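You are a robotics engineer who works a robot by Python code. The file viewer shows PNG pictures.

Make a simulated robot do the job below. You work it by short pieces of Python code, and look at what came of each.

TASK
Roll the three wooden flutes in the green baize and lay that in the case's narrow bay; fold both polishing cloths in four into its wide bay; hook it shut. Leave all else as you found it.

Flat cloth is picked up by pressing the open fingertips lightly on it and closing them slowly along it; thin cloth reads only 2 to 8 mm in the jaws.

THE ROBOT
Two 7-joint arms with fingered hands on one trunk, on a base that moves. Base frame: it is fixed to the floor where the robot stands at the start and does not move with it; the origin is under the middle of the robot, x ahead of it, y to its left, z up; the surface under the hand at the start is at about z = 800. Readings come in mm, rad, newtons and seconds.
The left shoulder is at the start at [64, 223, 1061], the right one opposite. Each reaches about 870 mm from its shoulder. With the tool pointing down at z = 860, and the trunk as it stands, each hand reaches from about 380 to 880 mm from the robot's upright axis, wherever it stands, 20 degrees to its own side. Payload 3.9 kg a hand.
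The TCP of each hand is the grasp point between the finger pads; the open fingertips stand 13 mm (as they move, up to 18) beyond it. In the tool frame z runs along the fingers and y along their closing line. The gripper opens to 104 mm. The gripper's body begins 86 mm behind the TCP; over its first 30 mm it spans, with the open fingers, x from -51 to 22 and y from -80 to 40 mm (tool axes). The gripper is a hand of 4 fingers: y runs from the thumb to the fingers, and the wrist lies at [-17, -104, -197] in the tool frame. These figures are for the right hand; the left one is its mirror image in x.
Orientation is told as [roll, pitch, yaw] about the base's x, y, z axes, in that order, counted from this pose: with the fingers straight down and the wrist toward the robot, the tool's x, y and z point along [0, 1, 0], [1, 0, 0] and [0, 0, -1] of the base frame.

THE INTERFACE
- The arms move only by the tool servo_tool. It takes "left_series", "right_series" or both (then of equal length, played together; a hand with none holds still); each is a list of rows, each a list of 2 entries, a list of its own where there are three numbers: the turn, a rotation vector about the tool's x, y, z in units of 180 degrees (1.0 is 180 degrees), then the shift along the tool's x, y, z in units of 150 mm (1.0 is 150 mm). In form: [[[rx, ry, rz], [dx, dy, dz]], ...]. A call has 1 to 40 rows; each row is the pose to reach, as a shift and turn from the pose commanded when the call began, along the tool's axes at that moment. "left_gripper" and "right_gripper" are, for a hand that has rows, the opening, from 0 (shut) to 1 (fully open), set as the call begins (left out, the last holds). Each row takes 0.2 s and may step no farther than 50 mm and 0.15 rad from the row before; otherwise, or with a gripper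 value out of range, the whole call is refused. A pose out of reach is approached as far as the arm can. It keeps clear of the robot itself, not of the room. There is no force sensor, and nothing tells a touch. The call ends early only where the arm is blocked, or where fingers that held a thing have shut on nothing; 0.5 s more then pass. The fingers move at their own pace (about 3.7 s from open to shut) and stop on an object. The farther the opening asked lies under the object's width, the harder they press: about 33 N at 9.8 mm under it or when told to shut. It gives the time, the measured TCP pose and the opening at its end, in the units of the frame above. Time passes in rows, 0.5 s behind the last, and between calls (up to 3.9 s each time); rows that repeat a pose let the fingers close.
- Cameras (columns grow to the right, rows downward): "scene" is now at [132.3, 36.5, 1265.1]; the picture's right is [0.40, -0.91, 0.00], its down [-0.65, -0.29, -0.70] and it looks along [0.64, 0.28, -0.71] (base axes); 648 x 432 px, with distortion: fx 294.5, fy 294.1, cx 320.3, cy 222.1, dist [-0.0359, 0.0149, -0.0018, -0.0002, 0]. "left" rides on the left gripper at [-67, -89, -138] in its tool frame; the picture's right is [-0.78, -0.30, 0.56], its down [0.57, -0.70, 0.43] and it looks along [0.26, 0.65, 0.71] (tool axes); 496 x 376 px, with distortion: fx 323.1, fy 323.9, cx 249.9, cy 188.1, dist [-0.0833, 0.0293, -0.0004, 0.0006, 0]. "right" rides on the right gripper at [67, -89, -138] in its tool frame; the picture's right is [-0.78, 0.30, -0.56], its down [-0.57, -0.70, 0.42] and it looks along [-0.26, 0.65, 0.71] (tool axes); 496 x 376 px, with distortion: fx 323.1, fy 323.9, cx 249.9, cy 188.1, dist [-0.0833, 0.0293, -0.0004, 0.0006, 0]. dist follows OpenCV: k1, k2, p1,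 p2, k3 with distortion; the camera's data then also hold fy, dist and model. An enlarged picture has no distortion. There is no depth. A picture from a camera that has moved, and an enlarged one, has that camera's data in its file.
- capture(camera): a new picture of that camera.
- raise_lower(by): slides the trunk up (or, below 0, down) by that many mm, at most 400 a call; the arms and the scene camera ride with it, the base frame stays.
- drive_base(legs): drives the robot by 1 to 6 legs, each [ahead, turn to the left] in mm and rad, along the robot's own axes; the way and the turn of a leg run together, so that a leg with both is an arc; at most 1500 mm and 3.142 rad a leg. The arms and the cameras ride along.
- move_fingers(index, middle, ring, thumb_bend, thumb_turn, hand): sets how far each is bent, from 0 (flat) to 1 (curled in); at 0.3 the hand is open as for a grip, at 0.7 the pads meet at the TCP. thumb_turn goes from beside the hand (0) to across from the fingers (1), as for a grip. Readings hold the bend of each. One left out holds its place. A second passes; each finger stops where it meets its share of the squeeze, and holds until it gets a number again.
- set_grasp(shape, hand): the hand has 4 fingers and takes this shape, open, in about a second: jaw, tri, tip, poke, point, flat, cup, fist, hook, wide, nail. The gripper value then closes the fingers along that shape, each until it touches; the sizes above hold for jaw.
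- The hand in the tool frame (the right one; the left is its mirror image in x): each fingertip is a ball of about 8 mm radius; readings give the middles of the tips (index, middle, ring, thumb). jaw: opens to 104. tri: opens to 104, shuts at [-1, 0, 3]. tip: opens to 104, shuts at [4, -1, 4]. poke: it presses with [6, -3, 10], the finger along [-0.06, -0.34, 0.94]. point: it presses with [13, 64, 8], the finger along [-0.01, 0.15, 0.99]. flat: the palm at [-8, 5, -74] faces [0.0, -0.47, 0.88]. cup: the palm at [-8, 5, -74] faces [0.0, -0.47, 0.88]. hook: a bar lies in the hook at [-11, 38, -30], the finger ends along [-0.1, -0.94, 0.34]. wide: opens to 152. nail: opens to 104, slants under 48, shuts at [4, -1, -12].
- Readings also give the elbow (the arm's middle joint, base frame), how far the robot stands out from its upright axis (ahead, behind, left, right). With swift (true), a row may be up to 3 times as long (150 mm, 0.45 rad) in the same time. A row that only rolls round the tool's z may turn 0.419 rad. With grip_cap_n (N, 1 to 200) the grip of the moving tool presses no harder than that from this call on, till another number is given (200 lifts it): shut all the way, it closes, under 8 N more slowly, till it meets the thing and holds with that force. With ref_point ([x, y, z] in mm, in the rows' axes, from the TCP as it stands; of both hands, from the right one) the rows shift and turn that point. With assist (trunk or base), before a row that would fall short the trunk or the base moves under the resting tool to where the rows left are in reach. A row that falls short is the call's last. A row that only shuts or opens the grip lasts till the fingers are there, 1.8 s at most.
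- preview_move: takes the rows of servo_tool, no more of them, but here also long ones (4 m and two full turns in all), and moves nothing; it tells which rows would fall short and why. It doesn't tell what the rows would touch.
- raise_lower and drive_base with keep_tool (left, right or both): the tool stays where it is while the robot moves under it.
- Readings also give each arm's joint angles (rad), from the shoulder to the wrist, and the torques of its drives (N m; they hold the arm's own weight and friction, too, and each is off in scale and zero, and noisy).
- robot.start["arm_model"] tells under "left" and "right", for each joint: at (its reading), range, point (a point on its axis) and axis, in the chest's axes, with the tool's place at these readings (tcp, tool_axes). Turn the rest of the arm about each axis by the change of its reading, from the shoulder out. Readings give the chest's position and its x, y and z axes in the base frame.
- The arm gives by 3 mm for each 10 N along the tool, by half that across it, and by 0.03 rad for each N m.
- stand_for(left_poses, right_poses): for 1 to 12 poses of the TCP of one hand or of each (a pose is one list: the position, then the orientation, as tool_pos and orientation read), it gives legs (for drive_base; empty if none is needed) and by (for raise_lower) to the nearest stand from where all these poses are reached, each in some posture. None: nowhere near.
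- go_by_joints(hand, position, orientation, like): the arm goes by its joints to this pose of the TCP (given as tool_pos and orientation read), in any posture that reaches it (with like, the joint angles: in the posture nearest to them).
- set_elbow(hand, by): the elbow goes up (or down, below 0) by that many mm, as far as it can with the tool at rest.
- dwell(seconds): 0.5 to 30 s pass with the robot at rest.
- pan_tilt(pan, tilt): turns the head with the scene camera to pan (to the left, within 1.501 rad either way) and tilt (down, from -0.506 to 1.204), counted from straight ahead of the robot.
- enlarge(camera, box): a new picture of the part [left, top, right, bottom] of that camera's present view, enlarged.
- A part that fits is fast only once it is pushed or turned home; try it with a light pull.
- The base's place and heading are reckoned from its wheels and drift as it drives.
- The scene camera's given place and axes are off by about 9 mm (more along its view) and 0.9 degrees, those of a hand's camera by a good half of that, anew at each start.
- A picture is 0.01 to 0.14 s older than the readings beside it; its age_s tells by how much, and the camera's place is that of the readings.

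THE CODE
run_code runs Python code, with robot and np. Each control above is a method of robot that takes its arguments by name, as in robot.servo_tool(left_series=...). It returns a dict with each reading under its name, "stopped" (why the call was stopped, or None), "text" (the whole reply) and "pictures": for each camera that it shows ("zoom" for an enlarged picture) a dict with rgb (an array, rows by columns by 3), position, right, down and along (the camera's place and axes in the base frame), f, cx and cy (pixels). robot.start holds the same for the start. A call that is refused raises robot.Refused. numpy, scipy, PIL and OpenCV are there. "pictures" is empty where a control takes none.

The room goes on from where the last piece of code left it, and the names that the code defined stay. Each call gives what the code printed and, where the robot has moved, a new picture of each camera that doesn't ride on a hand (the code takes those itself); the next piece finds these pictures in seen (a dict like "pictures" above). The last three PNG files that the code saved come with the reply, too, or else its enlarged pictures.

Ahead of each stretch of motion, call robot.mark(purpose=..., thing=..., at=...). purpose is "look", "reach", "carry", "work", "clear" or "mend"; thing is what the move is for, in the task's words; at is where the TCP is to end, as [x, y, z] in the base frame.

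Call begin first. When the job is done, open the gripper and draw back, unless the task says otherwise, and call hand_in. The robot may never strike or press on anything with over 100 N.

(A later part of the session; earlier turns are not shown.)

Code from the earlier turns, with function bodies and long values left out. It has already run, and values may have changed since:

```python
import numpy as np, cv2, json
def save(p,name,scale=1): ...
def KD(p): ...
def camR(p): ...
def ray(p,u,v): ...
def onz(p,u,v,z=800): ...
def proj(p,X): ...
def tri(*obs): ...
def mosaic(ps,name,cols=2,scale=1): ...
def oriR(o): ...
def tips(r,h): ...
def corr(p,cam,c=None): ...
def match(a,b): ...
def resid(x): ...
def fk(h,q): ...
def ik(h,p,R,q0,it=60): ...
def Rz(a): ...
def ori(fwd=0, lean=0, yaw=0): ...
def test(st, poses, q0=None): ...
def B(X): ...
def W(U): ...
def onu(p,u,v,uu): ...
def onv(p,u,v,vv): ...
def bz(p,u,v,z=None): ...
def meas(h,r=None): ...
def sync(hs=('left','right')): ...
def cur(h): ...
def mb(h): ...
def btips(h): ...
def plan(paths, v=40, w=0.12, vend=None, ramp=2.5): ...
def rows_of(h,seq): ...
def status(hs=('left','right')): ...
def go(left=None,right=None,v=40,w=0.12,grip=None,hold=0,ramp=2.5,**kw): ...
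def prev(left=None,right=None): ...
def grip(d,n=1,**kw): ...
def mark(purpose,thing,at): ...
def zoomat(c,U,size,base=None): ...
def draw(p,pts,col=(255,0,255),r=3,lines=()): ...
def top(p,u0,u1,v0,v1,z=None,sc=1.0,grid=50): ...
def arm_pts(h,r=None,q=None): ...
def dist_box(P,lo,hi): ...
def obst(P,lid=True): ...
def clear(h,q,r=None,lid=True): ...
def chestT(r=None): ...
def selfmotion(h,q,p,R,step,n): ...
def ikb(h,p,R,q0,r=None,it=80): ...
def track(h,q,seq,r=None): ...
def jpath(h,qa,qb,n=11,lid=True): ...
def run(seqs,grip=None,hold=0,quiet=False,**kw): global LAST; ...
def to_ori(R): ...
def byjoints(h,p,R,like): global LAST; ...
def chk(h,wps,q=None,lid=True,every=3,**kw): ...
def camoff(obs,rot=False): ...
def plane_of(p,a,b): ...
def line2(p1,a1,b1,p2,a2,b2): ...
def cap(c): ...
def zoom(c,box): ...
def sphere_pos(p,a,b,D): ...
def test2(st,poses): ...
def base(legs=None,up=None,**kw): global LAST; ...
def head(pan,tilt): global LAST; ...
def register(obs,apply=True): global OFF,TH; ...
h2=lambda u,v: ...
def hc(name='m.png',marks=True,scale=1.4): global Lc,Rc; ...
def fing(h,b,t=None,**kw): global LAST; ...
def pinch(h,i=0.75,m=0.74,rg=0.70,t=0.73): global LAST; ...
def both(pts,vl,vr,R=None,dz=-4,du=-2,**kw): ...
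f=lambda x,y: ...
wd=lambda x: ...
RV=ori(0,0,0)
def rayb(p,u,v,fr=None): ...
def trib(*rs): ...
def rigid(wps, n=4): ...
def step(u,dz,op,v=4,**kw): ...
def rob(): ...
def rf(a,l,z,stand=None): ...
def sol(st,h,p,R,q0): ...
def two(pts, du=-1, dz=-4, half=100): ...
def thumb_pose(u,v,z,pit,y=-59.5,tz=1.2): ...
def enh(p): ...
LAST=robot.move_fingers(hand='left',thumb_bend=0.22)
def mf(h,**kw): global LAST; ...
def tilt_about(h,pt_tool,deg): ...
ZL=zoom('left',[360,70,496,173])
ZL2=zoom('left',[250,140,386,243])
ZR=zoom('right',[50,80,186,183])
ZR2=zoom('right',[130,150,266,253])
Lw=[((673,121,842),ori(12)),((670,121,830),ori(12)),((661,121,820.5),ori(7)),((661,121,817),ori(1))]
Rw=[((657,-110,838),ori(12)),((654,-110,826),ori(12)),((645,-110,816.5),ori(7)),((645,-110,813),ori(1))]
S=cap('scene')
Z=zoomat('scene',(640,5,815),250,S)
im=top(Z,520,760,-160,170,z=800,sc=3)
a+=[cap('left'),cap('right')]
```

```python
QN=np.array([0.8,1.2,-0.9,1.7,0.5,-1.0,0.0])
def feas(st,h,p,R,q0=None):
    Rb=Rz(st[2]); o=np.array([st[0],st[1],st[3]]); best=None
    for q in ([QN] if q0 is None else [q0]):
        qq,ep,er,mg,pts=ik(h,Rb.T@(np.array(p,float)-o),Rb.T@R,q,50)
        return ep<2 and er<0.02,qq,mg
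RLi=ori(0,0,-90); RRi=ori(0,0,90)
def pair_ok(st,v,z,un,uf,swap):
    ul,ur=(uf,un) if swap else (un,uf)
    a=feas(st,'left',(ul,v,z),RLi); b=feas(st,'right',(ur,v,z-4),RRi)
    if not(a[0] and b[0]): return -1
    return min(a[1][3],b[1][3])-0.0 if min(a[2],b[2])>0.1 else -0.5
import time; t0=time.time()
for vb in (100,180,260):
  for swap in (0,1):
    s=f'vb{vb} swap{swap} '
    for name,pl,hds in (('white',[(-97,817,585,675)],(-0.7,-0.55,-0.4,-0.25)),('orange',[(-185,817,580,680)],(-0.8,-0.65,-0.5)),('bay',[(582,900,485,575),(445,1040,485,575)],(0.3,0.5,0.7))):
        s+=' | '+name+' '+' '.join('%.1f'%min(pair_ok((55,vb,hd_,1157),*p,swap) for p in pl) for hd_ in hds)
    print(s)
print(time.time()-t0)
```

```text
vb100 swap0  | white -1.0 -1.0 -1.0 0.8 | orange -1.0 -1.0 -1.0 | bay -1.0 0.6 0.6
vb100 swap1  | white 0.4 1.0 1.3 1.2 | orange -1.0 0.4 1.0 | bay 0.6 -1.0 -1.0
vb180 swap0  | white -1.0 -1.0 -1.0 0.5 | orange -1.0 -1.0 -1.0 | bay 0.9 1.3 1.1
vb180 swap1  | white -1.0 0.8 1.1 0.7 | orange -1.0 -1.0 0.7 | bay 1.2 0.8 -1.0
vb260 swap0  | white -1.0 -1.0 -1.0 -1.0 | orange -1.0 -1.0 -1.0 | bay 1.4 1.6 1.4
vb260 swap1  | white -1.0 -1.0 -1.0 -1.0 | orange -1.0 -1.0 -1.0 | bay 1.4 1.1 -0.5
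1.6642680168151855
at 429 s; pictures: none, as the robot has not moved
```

```python
RLo=ori(0,0,-7); RRo=ori(0,0,6)
Lw=[((690,-20,900),ori(0,0,-3)),((755,-255,880),RLo),((768,-293,850),RLo),((768,-293,825),RLo)]
Rw=[((700,-330,900),ori(0,0,2)),((760,-460,876),RRo),((766,-469,846),RRo),((766,-469,821),RRo)]
chk('left',Lw,every=5); chk('right',Rw,every=5); prev(Lw,Rw)
```

```text
0 [666.6 134.2 891.7] [0.23, 1.4, -0.39, 1.87, 0.98, -0.92, 0.67] mg 0.64 el [ 224.4  248.3 1107.6] {'case': 167, 'bench': 202, 'wall': 320, 'lid': 148}
5 [697.2 -54.6 899.6] [0.62, 1.03, -0.68, 1.89, 0.7, -1.23, 0.89] mg 0.63 el [ 317.4  179.6 1048.9] {'case': 192, 'bench': 210, 'wall': 288, 'lid': 265}
10 [ 752.  -245.5  881.9] [0.98, 0.53, -0.94, 1.42, 0.56, -1.25, 0.97] mg 0.76 el [ 405.1   31.  1038.6] {'case': 239, 'bench': 192, 'wall': 232, 'lid': 369}
13 [ 768. -293.  825.] [1.03, 0.34, -1.03, 1.12, 0.51, -1.09, 1.0] mg 0.74 el [ 408.5  -26.9 1031.4] {'case': 281, 'bench': 136, 'wall': 216, 'lid': 399}
0 [ 663.5 -214.   896.4] [1.65, 0.49, -1.6, 1.29, -1.98, 1.02, -1.9] mg 0.88 el [ 397.2 -510.5 1207.8] {'case': 469, 'bench': 207, 'wall': 305, 'lid': 460}
5 [ 719.8 -378.1  897.5] [1.53, 0.83, -1.59, 1.26, -1.82, 0.8, -2.37] mg 0.64 el [ 364.  -607.  1199.5] {'case': 628, 'bench': 208, 'wall': 258, 'lid': 609}
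10 [ 766. -469.  821.] [1.3, 0.76, -1.53, 0.88, -1.58, 0.61, -2.89] mg 0.11 el [ 361.5 -608.  1133. ] {'case': 703, 'bench': 132, 'wall': 218, 'lid': 694}
every row is in reach
left fingertips at the last pose, as now bent (base frame): [[878.0, 2.0, 821.0], [872.0, 24.0, 821.0], [867.0, 45.0, 825.0], [820.0, -3.0, 822.0]]
right fingertips at the last pose, as now bent (base frame): [[926.0, -133.0, 817.0], [936.0, -153.0, 817.0], [946.0, -172.0, 821.0], [879.0, -166.0, 818.0]]
at 429 s; pictures: scene
```

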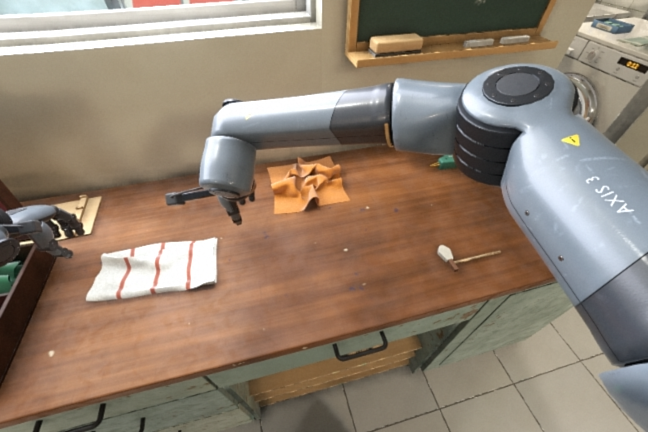

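```python
RLo=ori(0,0,-12); RRo=ori(0,0,0)
Lw=[((690,-20,900),ori(0,0,-4)),((752,-258,880),RLo),((765,-296,850),RLo),((765,-296,824),RLo)]
Rw=[((700,-330,900),RRo),((760,-462,876),RRo),((765,-469,846),RRo),((765,-469,820),RRo)]
mark('reach','orange polishing cloth',(765,-296,817))
go(left=Lw,right=Rw,v=[42,42,22,12],grip={'left':38,'right':38})
Lc=cap('left'); Rc=cap('right'); TL=btips('left'); TR=btips('right'); print(TL,TR); TL[:,2]=804.5; TR[:,2]=800.5
ZL=zoom('left',[130,130,370,376]); ZR=zoom('right',[126,130,366,376]); mosaic([draw(ZL,TL),draw(ZR,TR)],'z.png',scale=1.4)
S=cap('scene'); Z=zoomat('scene',(770,-380,810),150,S); save(Z,'z2.png',1.3)
```

```text
stopped: None {} t 433.0 chest 1156.5
l tcp [ 765.6 -295.6  824.3] dev [0.6 0.4 0.3] rot dev 0.003 w 38.5 elbow [ 407.1  -22.3 1029. ] q [1.01, 0.35, -1.01, 1.13, 0.54, -1.06, 0.9]
r tcp [ 765.9 -466.9  820.5] dev [0.9 2.1 0.5] rot dev 0.003 w 37.0 elbow [ 365.2 -604.3 1138.9] q [1.33, 0.75, -1.55, 0.91, -1.71, 0.64, -2.66]
[[ 789.2 -309.2  820. ]
 [ 794.8 -290.5  820.6]
 [ 798.5 -270.   824. ]
 [ 739.5 -289.1  821.4]] [[ 792.5 -457.9  816.6]
 [ 793.1 -477.7  816.8]
 [ 792.9 -498.7  820.8]
 [ 738.4 -466.7  817.1]]
at 433 s; pictures: scene, z.png, z2.png
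```

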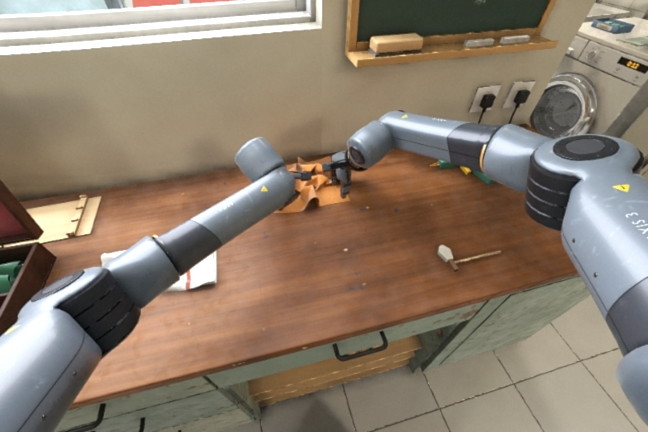

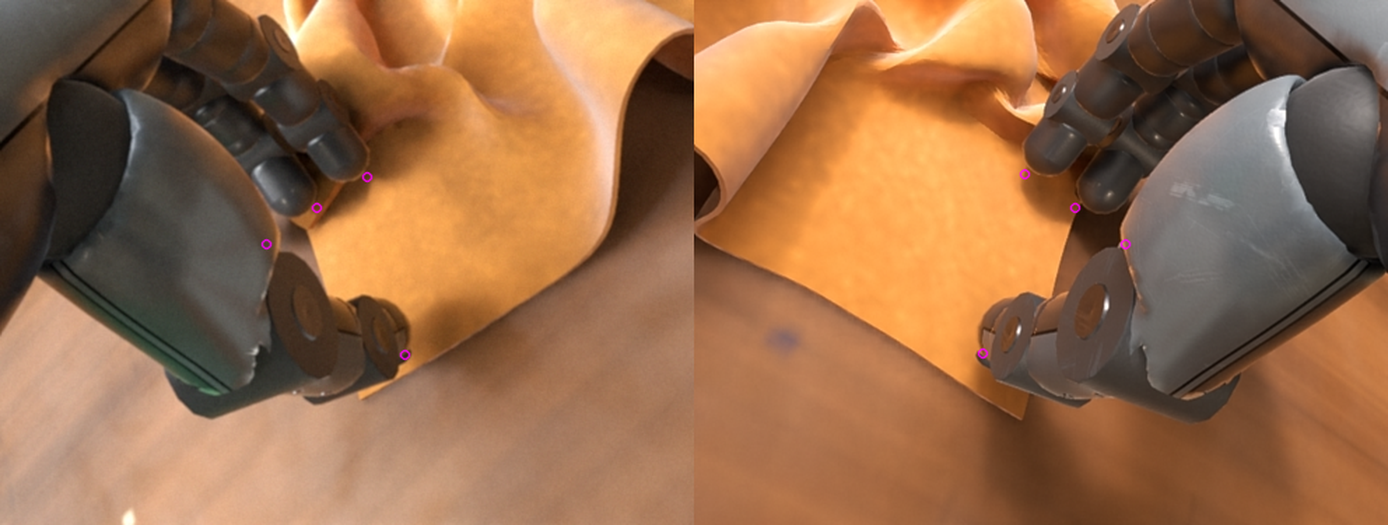

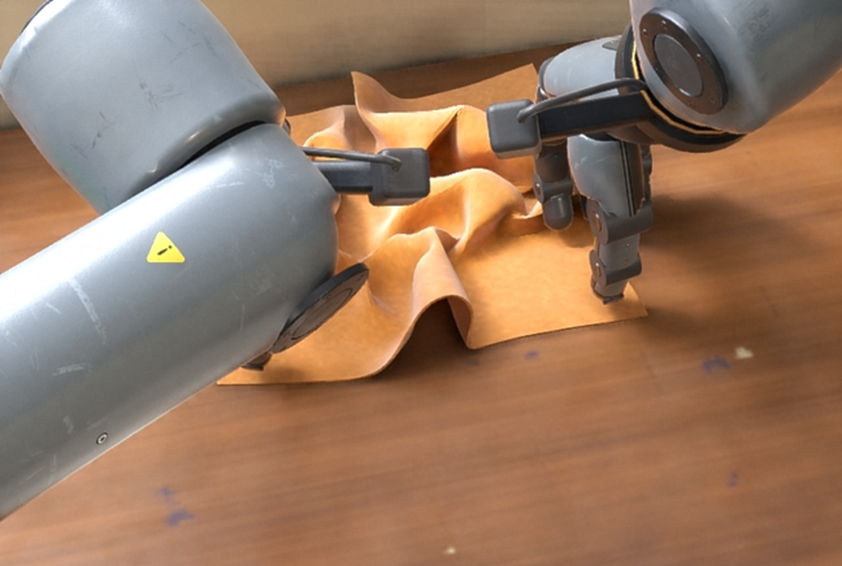

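```python
RLo=ori(0,0,-50)
go(left=[((762,-297,836),ori(0,0,-22)),((758,-302,834),RLo),((758,-302,823),RLo)],v=8,w=0.11)
TL=btips('left'); print(TL); TL[:,2]=804.5; ZL=zoom('left',[130,130,370,376]); a=[draw(ZL,TL)]
go(left=[((758,-302,815.3),RLo)],right=[((765,-470,811.3),RRo)],v=4)
mark('work','orange polishing cloth',(758,-302,817))
fing('left',0.63); fing('right',0.63)
a+=[zoom('left',[130,130,370,376]),zoom('right',[126,130,366,376])]; mosaic(a,'z.png',cols=3,scale=1)
```

```text
stopped: None {} t 435.4 chest 1157.2
l tcp [ 758.8 -301.7  823.1] dev [0.8 0.3 0.1] rot dev 0.008 w 38.5 elbow [ 416.6   -8.  1049.1] q [1.06, 0.42, -0.98, 1.09, 1.1, -0.87, -0.0]
[[ 769.1 -326.9  819.1]
 [ 785.  -315.6  819.6]
 [ 800.6 -301.7  823.1]
 [ 742.2 -280.6  819.9]]
stopped: None {} t 436.8 chest 1157.2
l tcp [ 758.2 -301.7  817.9] dev [0.2 0.3 2.6] rot dev 0.008 w 39.1 elbow [ 416.    -9.6 1046.9] q [1.06, 0.41, -0.99, 1.07, 1.1, -0.86, -0.01]
r tcp [ 765.5 -468.5  813.8] dev [0.5 1.5 2.5] rot dev 0.004 w 37.0 elbow [ 364.8 -602.  1134.9] q [1.32, 0.74, -1.55, 0.89, -1.71, 0.62, -2.67]
None 20.9 [[-8.1, 17.2, 4.4], [11.5, 17.5, 4.4], [31.3, 17.3, 0.0], [-2.2, -18.0, 3.3]] [0.63, 0.63, 0.63, 0.62, 1.0] [ 0.  -0.4  2.5]
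None 21.6 [[8.6, 17.1, 3.8], [-11.1, 16.6, 4.2], [-31.6, 17.4, 0.0], [1.1, -18.4, 3.9]] [0.63, 0.63, 0.63, 0.62, 1.0] [0.4 1.6 2.6]
at 439 s; pictures: scene, z.png
```

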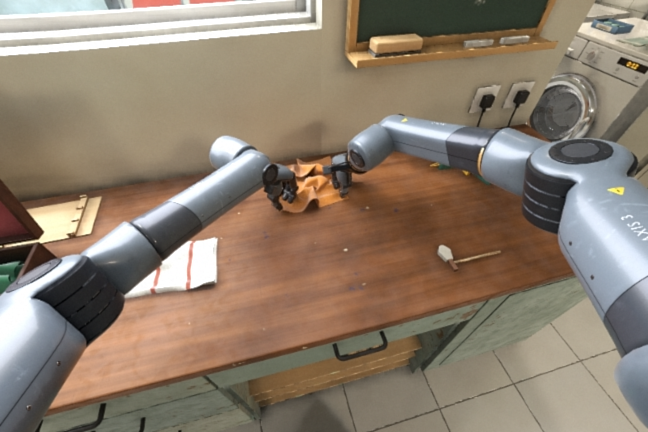

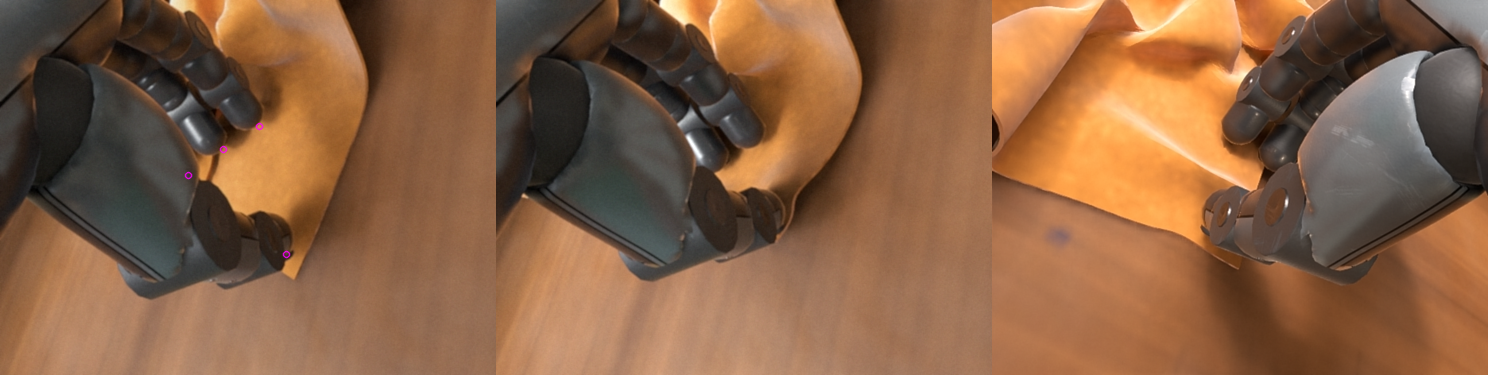

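```python
pinch('left'); pinch('right')
go(left=[((752,-296,835),RLo),((742,-283,856),RLo)],right=[((760,-470,831),RRo),((742,-470,852),RRo)],v=9)
S=cap('scene'); Z=zoomat('scene',(770,-380,820),170,S); save(Z,'z.png',1.3); hc()
```

```text
None 0.0 [[-6.8, 2.3, -0.6], [10.7, 0.1, -2.9], [30.6, 9.2, 0.3], [-2.8, -7.8, 2.8]] [0.73, 0.74, 0.69, 0.7, 1.0] [-0.2 -0.1  2.5]
None 0.4 [[6.7, 4.0, -1.3], [-10.5, 2.1, -1.7], [-30.1, 8.5, -0.1], [3.1, -10.7, 2.8]] [0.73, 0.73, 0.7, 0.69, 1.0] [0.6 2.  3. ]
stopped: None {} t 442.6 chest 1157.3
l tcp [ 742.6 -282.   856.3] dev [0.6 1.  0.3] rot dev 0.005 w 0.0 elbow [ 412.3   29.1 1051.9] q [1.02, 0.54, -0.94, 1.3, 1.08, -0.96, 0.07]
r tcp [ 742.7 -469.1  852.7] dev [0.7 0.9 0.7] rot dev 0.003 w 0.0 elbow [ 351.1 -630.1 1168.1] q [1.39, 0.88, -1.57, 1.11, -1.76, 0.69, -2.55]
at 443 s; pictures: scene, z.png, m.png
```

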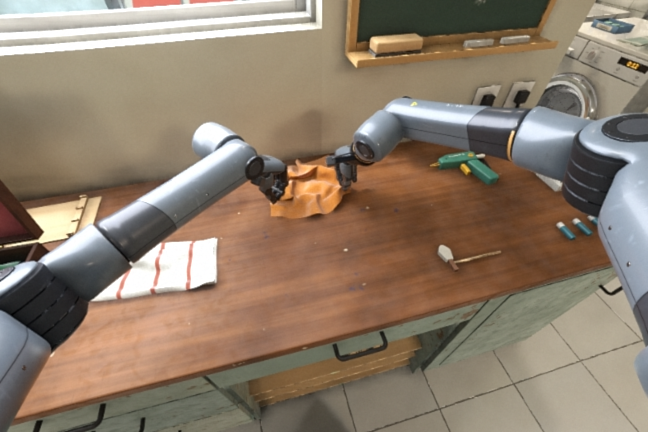

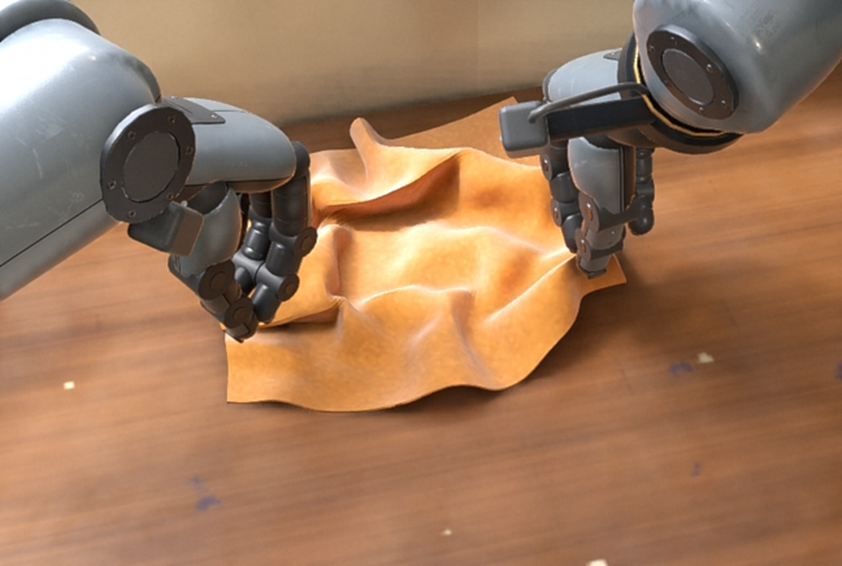

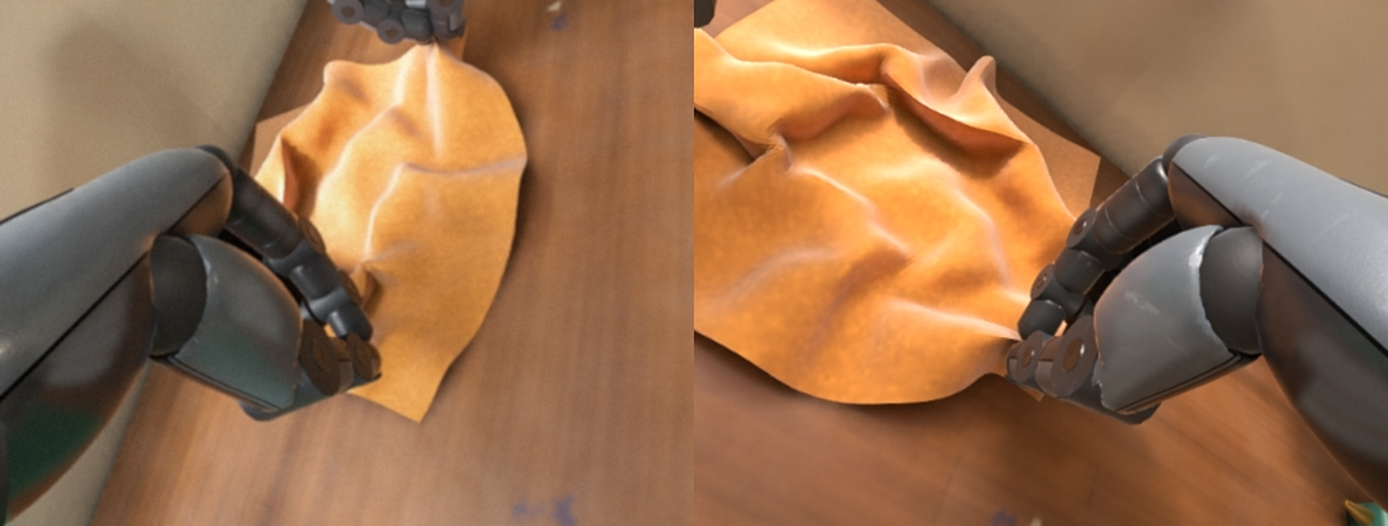

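```python
im=top(Z,680,900,-500,-230,z=799,sc=3); im2=top(Lc,680,900,-500,-230,z=805,sc=3); mosaic([im,im2],'t.png')
print(bz(Z,227/1.3,402/1.3,799),bz(Lc,419/1.4,422/1.4,805),bz(Lc,350/1.4,393/1.4,805),bz(Lc,447/1.4,372/1.4,805))
```

```text
[ 729.7 -264.9  799. ] [ 728.8 -264.4  805. ] [ 768.8 -269.7  805. ] [ 720.8 -288.   805. ]
at 443 s; pictures: t.png
```

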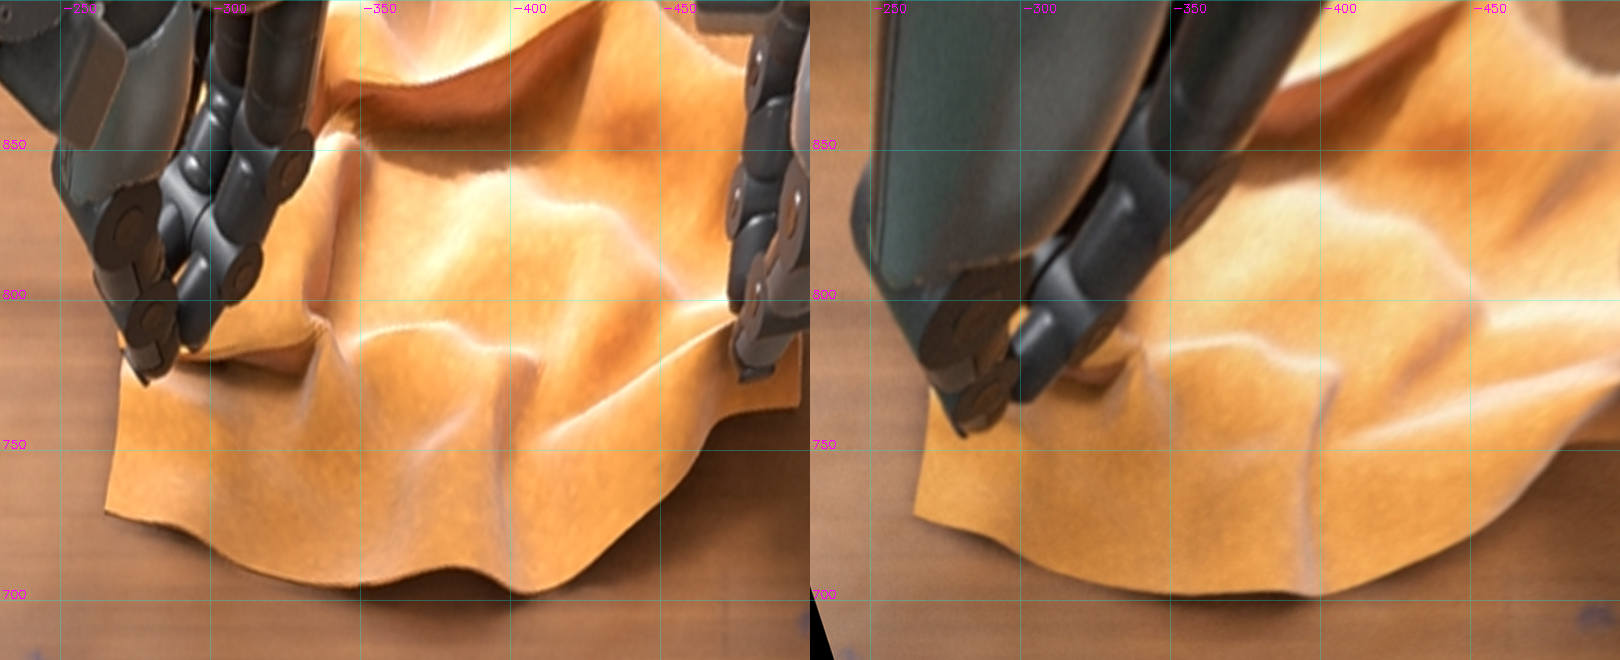

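```python
Rd=ori(-4,0,-10)
mark('mend','orange polishing cloth',(625,-255,818))
pr,_=cur('right')
go(left=[((715,-278,852),ori(-2,0,-28)),((703,-277,838),Rd)],v=5,w=0.09,grip={'left':70})
print(LAST['left_width'])
go(left=[((703,-277,817.8),Rd)],v=6); print(btips('left'))
go(left=[((665,-262,817.8),Rd),((622,-245,817.8),Rd)],right=[((705,-465,846),RRo),((660,-455,842),RRo)],v=9)
S=cap('scene'); Z=zoomat('scene',(740,-360,810),200,S); save(Z,'z.png',1.3); hc()
```

```text
stopped: None {} t 445.1 chest 1157.7
l tcp [ 703.6 -276.2  837.9] dev [ 0.6  0.8 -0.1] rot dev 0.002 w 69.7 elbow [ 394.8   25.9 1018.9] q [0.92, 0.49, -1.0, 1.48, 0.55, -1.27, 1.0]
69.7
stopped: None {} t 446.6 chest 1157.7
l tcp [ 703.8 -276.3  820.3] dev [0.8 0.7 2.5] rot dev 0.005 w 69.6 elbow [ 391.2   24.1 1011.9] q [0.9, 0.48, -1.01, 1.45, 0.52, -1.23, 1.01]
[[ 742.5 -294.2  813.1]
 [ 747.3 -272.6  814.6]
 [ 751.2 -251.8  816.4]
 [ 660.8 -268.9  820.1]]
stopped: None {} t 449.5 chest 1156.5
l tcp [ 622.4 -245.5  820.1] dev [ 0.4 -0.5  2.3] rot dev 0.009 w 70.1 elbow [354.6  86.8 991.9] q [0.72, 0.65, -1.01, 1.85, 0.43, -1.35, 1.12]
r tcp [ 660.6 -453.9  842.7] dev [0.6 1.1 0.7] rot dev 0.003 w 0.0 elbow [ 319.2 -667.4 1190. ] q [1.41, 1.06, -1.62, 1.53, -2.01, 0.73, -2.19]
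at 450 s; pictures: scene, z.png, m.png
```

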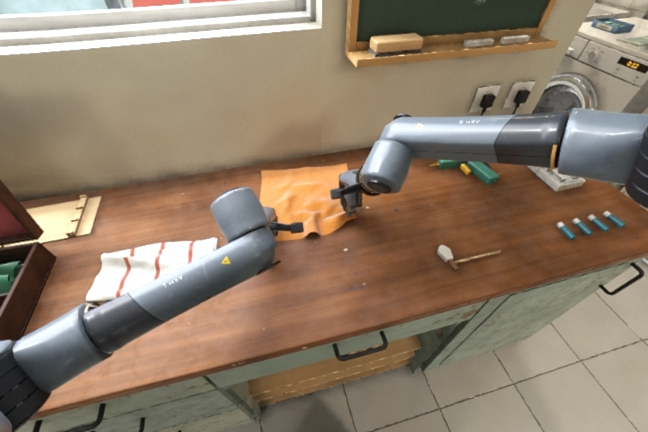

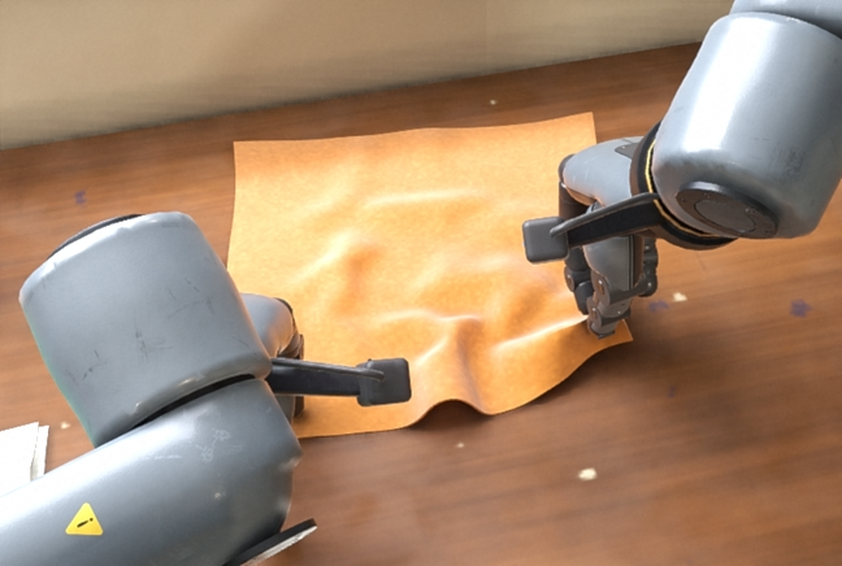

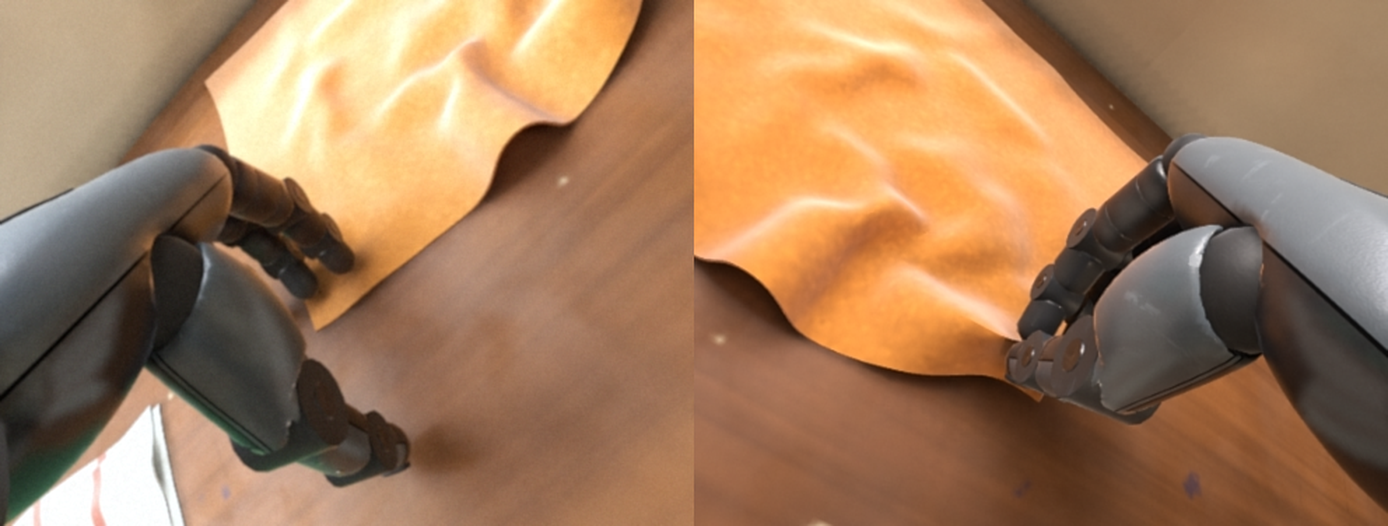

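```python
print('BL',bz(Z,234/1.3,141/1.3,799),'BR',bz(Z,593/1.3,112/1.3,799),'FL',bz(Lc,316/1.4,331/1.4,805),'hem',bz(Lc,390/1.4,272/1.4,805),bz(Lc,470/1.4,210/1.4,805),'left edge',bz(Z,227/1.3,265/1.3,799),bz(Lc,225/1.4,140/1.4,805))
```

```text
BL [ 925.4 -264.5  799. ] BR [ 892.2 -523.9  799. ] FL [ 646.4 -234.   805. ] hem [ 641.4 -276.3  805. ] [ 635.8 -317.4  805. ] left edge [ 798.6 -244.6  799. ] [ 819.8 -247.3  805. ]
at 450 s; pictures: none, as the robot has not moved
```

```python
RLo=ori(0,0,-5)
mark('reach','orange polishing cloth',(678,-251,817))
go(left=[((625,-245,830),Rd),((660,-249,842),RLo),((677.5,-251,836),RLo)],v=[6,10,7],grip={'left':43})
go(left=[((677.5,-251,823),RLo),((677.5,-251,815),RLo)],v=[8,4]); TL=btips('left'); print(TL); TL[:,2]=804.5; a=[draw(zoom('left',[130,130,370,376]),TL)]
mark('work','orange polishing cloth',(678,-251,817))
fing('left',0.62); a+=[zoom('left',[130,130,370,376])]
pinch('left')
go(left=[((675,-248,832),RLo),((668,-240,850),ori(0,0,-3))],v=9)
a+=[zoom('left',[130,130,370,376])]; mosaic(a,'z.png',cols=3)
```

```text
stopped: None {} t 452.1 chest 1157.4
l tcp [ 678.4 -250.7  835.8] dev [ 0.9  0.3 -0.2] rot dev 0.003 w 42.8 elbow [ 374.7   60.1 1002.9] q [0.81, 0.58, -1.0, 1.67, 0.4, -1.32, 1.16]
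stopped: None {} t 453.5 chest 1157.2
l tcp [ 677.9 -250.6  817.1] dev [0.4 0.4 2.1] rot dev 0.005 w 43.0 elbow [370.   58.8 996.1] q [0.78, 0.57, -1.02, 1.64, 0.37, -1.28, 1.17]
[[ 706.1 -261.5  813.2]
 [ 708.  -242.2  813. ]
 [ 710.7 -220.7  816.7]
 [ 647.9 -247.8  814. ]]
None 23.7 [[-8.4, 18.3, 4.1], [11.5, 17.4, 3.0], [31.4, 19.3, 0.8], [-1.8, -20.4, 2.8]] [0.62, 0.62, 0.61, 0.61, 1.0] [ 0.3 -0.7  2.3]
None 2.0 [[-7.6, 5.7, 1.7], [11.2, 0.4, -3.0], [29.8, 7.8, -0.1], [-3.0, -10.6, 2.4]] [0.72, 0.74, 0.7, 0.7, 1.0] [ 0.5 -0.3  2.7]
stopped: None {} t 457.2 chest 1157.6
l tcp [ 668.6 -240.1  850. ] dev [ 0.6 -0.1  0. ] rot dev 0.006 w 1.5 elbow [ 371.4   71.9 1006.1] q [0.79, 0.62, -0.98, 1.75, 0.41, -1.37, 1.18]
at 458 s; pictures: scene, z.png
```

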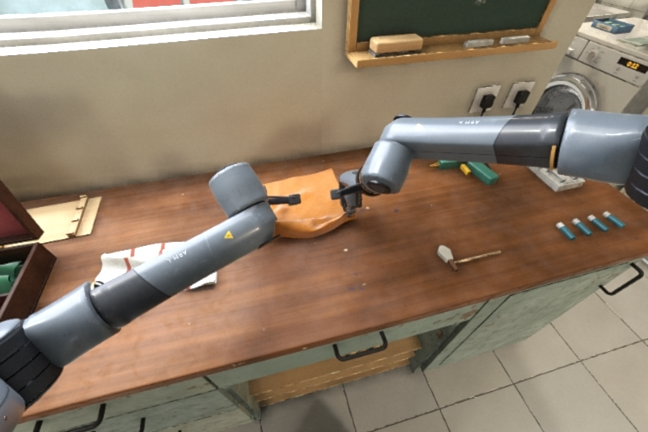

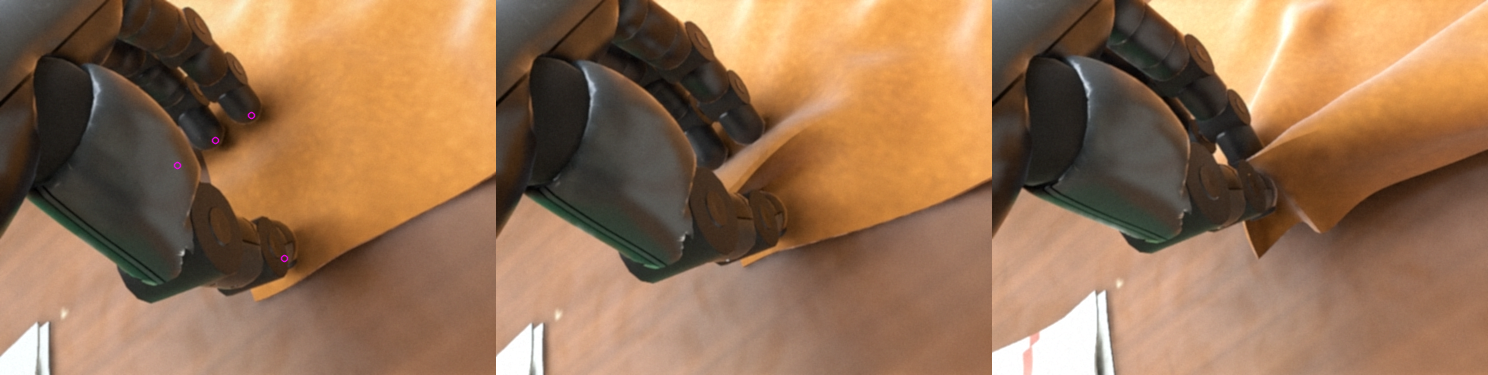

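```python
Lw=[((668,-232,900),RV),((650,-215,980),ori(-3)),((600,-190,1042),ori(-7)),((562,-178,1052),ori(-8))]
Rw=[((664,-456,896),RV),((649,-441,976),ori(-3)),((599,-417,1038),ori(-7)),((561,-405,1048),ori(-8))]
chk('left',Lw,every=4); chk('right',Rw,every=4)
mark('work','orange polishing cloth',(562,-178,1052))
go(left=Lw,right=Rw,v=24)
S=cap('scene'); Z=zoomat('scene',(562,-290,920),280,S); save(Z,'z.png',1.5); hc()
```

```text
0 [ 668. -238.  864.] [0.81, 0.63, -0.96, 1.77, 0.42, -1.42, 1.2] mg 0.59 el [ 374.3   71.5 1009.6] {'case': 196, 'bench': 168, 'wall': 318, 'lid': 373}
4 [ 644.8 -211.4  991.8] [0.92, 0.7, -0.75, 1.95, 0.67, -1.73, 1.15] mg 0.28 el [ 393.3   83.4 1052. ] {'case': 214, 'bench': 210, 'wall': 332, 'lid': 358}
8 [ 562. -178. 1052.] [0.88, 0.78, -0.55, 2.24, 0.89, -2.01, 1.22] mg -0.00 el [ 383.8  107.2 1058.2] {'case': 207, 'bench': 216, 'wall': 402, 'lid': 359}
0 [ 662.  -455.6  856.1] [1.43, 1.08, -1.62, 1.54, -1.98, 0.74, -2.21] mg 0.79 el [ 317.  -669.8 1196.5] {'case': 689, 'bench': 167, 'wall': 314, 'lid': 691}
4 [ 644.6 -438.   986.9] [1.62, 1.19, -1.53, 1.62, -1.71, 0.99, -2.37] mg 0.64 el [ 298.  -675.8 1249.2] {'case': 712, 'bench': 302, 'wall': 323, 'lid': 681}
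8 [ 561. -405. 1048.] [1.74, 1.3, -1.48, 1.86, -1.6, 1.2, -2.26] mg 0.65 el [ 269.1 -686.5 1280.3] {'case': 710, 'bench': 367, 'wall': 384, 'lid': 677}
stopped: None {} t 461.0 chest 1157.1
l tcp [ 562.3 -177.6 1051.3] dev [ 0.3  0.4 -0.7] rot dev 0.002 w 1.5 elbow [ 380.7  142.3 1114.1] q [1.01, 0.98, -0.69, 2.26, 1.06, -1.84, 1.34]
r tcp [ 561.5 -404.  1048.5] dev [0.5 1.  0.5] rot dev 0.002 w 0.0 elbow [ 269.8 -685.4 1281.1] q [1.75, 1.3, -1.48, 1.86, -1.6, 1.2, -2.26]
at 462 s; pictures: scene, z.png, m.png
```

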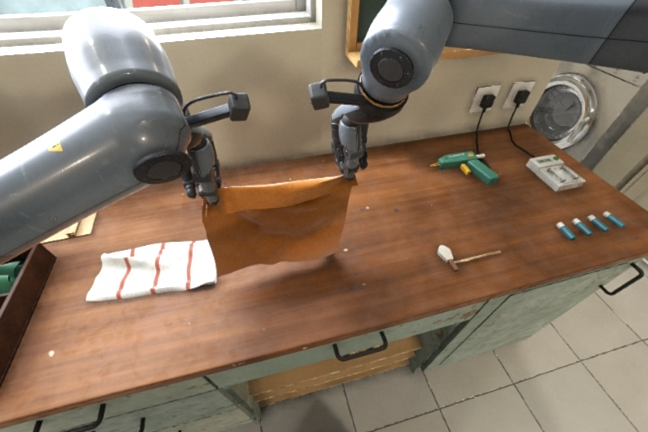

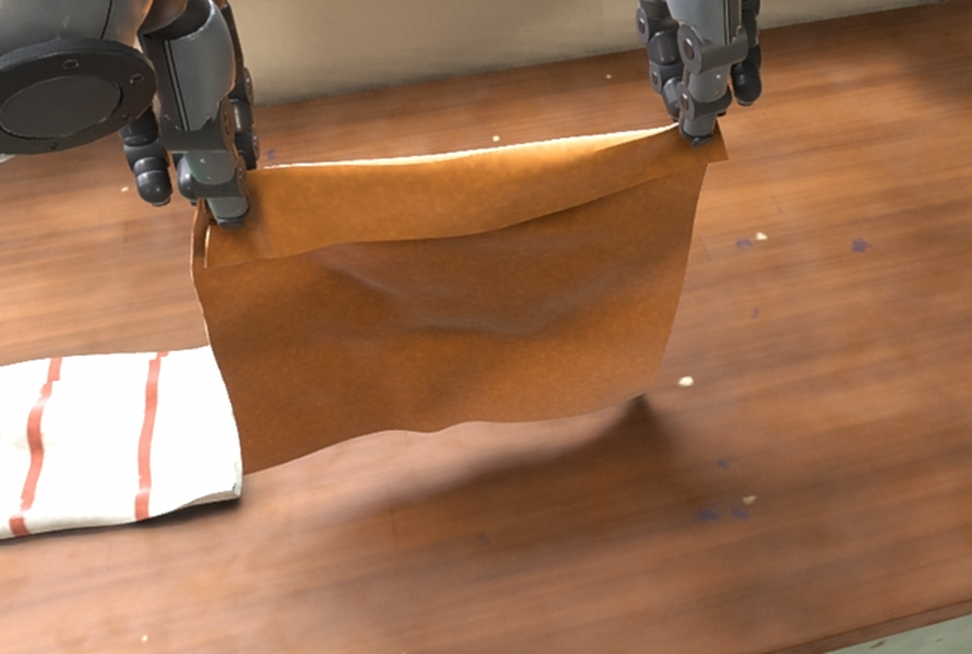

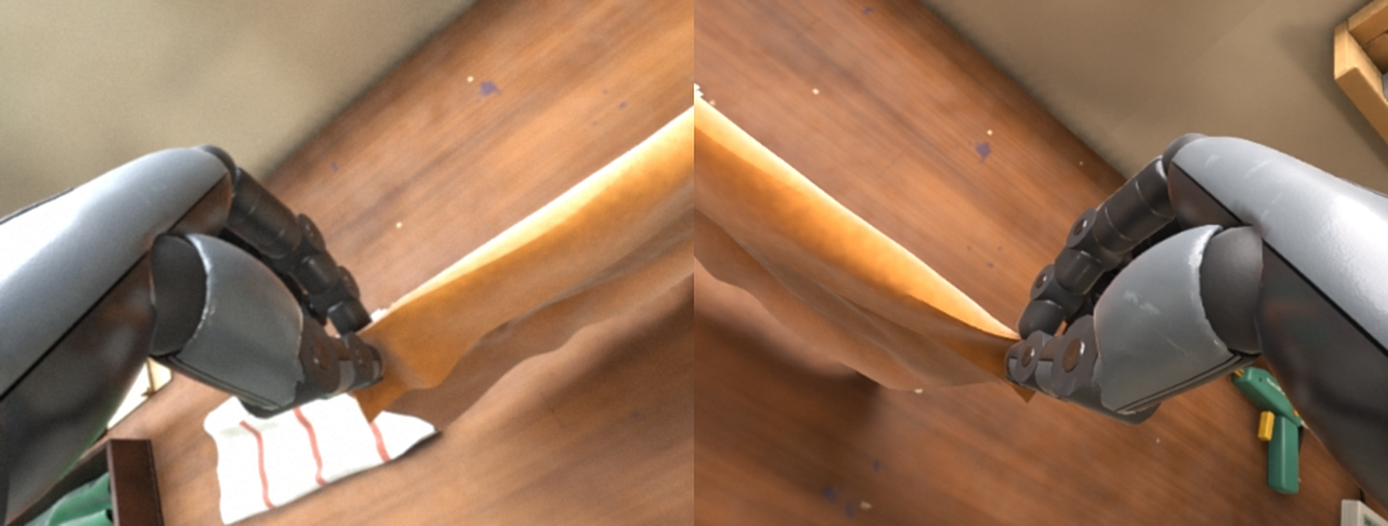

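```python
Z1=zoomat('scene',(575,-410,815),80,S); Z2=zoomat('scene',(565,-180,830),80,S); ZL=zoom('left',[240,220,400,345]); ZR=zoom('right',[90,200,270,340])
mosaic([Z2,Z1,ZL,ZR],'z.png')
print('flap L corner',trib(rayb(Z,206/1.5,268/1.5),rayb(Lc,370/1.4,422/1.4)))
print('flap R corner',trib(rayb(Z,728/1.5,160/1.5),rayb(Rc,(1028-694)/1.4,403/1.4)))
```

```text
flap L corner (array([ 538. , -166.2, 1026.7]), [1.2, 1.2])
flap R corner (array([ 543.4, -414. , 1029.6]), [0.8, 0.8])
at 462 s; pictures: z.png
```

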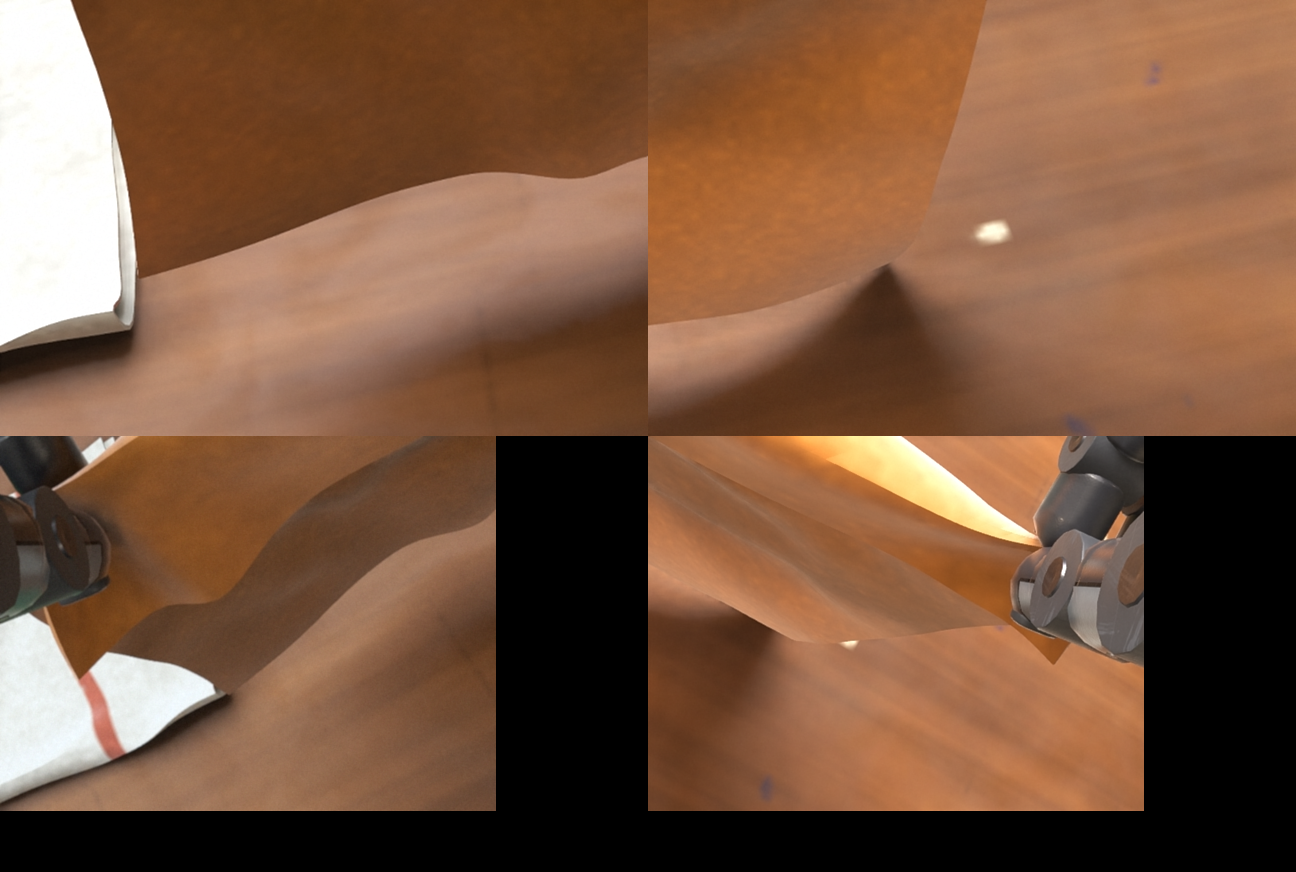

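```python
print('low L',trib(rayb(Z2,138,277),rayb(ZL,222,695-436)))
print('low hem',trib(rayb(Z2,490,172),rayb(ZL,420,545-436)))
print('low R touch',bz(Z1,890-648,265,797),bz(ZR,775-648,630-436,799.5))
```

```text
low L (array([ 556.1, -130.6,  835.9]), [3.4, 3.4])
low hem (array([ 568.7, -221.5,  829.3]), [2.3, 2.3])
low R touch [ 576.8 -388.   797. ] [ 563.2 -386.5  799.5]
at 462 s; pictures: none, as the robot has not moved
```

```python
pts=[(563,1044,-8),(585,1019,-7),(640,965,-5),(690,915,-4),(725,880,-4)]
Lw=[((u,-182,z),ori(p)) for u,z,p in pts]; Rw=[((u-1,-406,z+30),ori(p)) for u,z,p in pts]
mark('work','orange polishing cloth',(725,-182,880))
go(left=Lw,right=Rw,v=[12,14,16,16,14])
S=cap('scene'); Z=zoomat('scene',(660,-290,830),240,S); save(Z,'z.png',1.5); hc()
```

```text
stopped: None {} t 466.7 chest 1156.8
l tcp [ 725.1 -181.2  880. ] dev [0.1 0.8 0. ] rot dev 0.006 w 1.5 elbow [ 394.1   92.4 1063. ] q [0.97, 0.76, -1.01, 1.62, 0.7, -1.3, 1.13]
r tcp [ 724.3 -405.5  910.9] dev [0.3 0.5 0.9] rot dev 0.004 w 0.0 elbow [ 360.8 -612.4 1196.8] q [1.51, 0.84, -1.54, 1.19, -1.74, 0.89, -2.46]
at 467 s; pictures: scene, z.png, m.png
```

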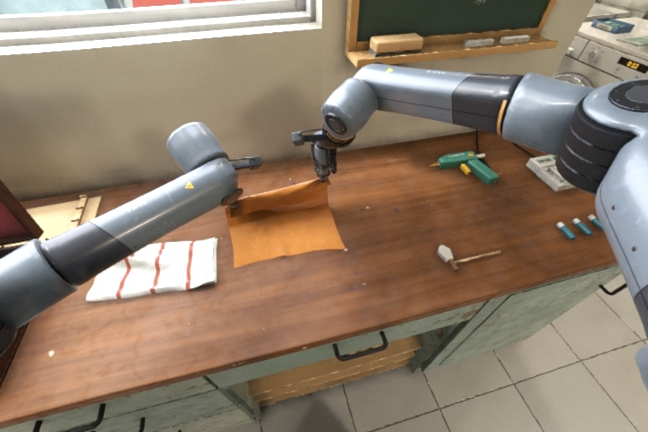

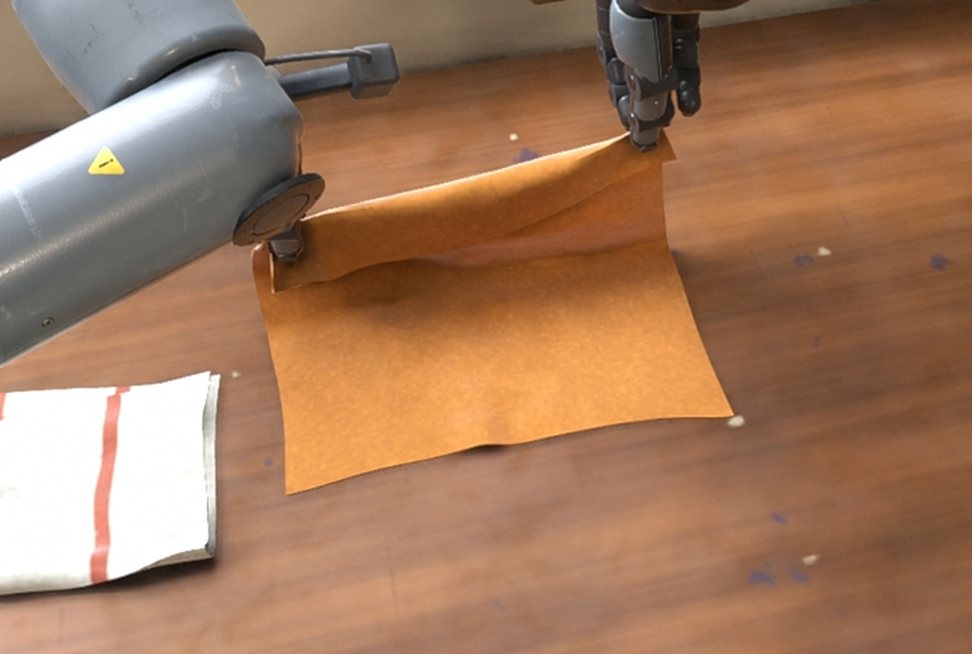

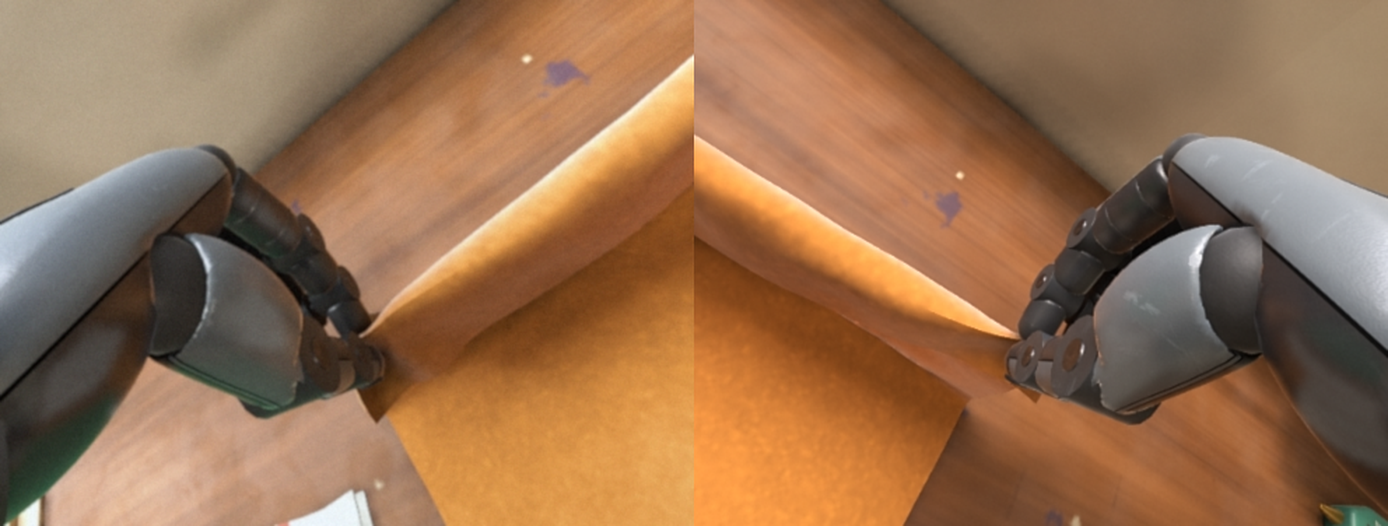

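```python
print([bz(Z,x/1.5,y/1.5,798.5).round(1).tolist() for x,y in [(286,495),(490,446),(734,416),(272,350),(668,250)]])
print('L edge',bz(Lc,441/1.4,524/1.4,805),bz(Lc,395/1.4,428/1.4,805),'R edge',bz(Rc,(900-694)/1.4,524/1.4,801),bz(Rc,(968-694)/1.4,398/1.4,801))
print('flap L corner',trib(rayb(Z,273/1.5,292/1.5),rayb(Lc,378/1.4,422/1.4)),'flap R corner',trib(rayb(Z,677/1.5,160/1.5),rayb(Rc,(1036-694)/1.4,403/1.4)))
```

```text
[[594.2, -162.7, 798.5], [598.3, -278.0, 798.5], [583.4, -419.9, 798.5], [702.8, -160.7, 798.5], [724.2, -419.1, 798.5]]
L edge [ 662.7 -160.   805. ] [ 710.7 -157.6  805. ] R edge [ 653.7 -416.2  801. ] [ 726.4 -419.6  801. ]
flap L corner (array([ 701.7, -171.7,  850.2]), [1.3, 1.3]) flap R corner (array([ 709.9, -418.9,  889.1]), [0.0, 0.0])
at 467 s; pictures: none, as the robot has not moved
```

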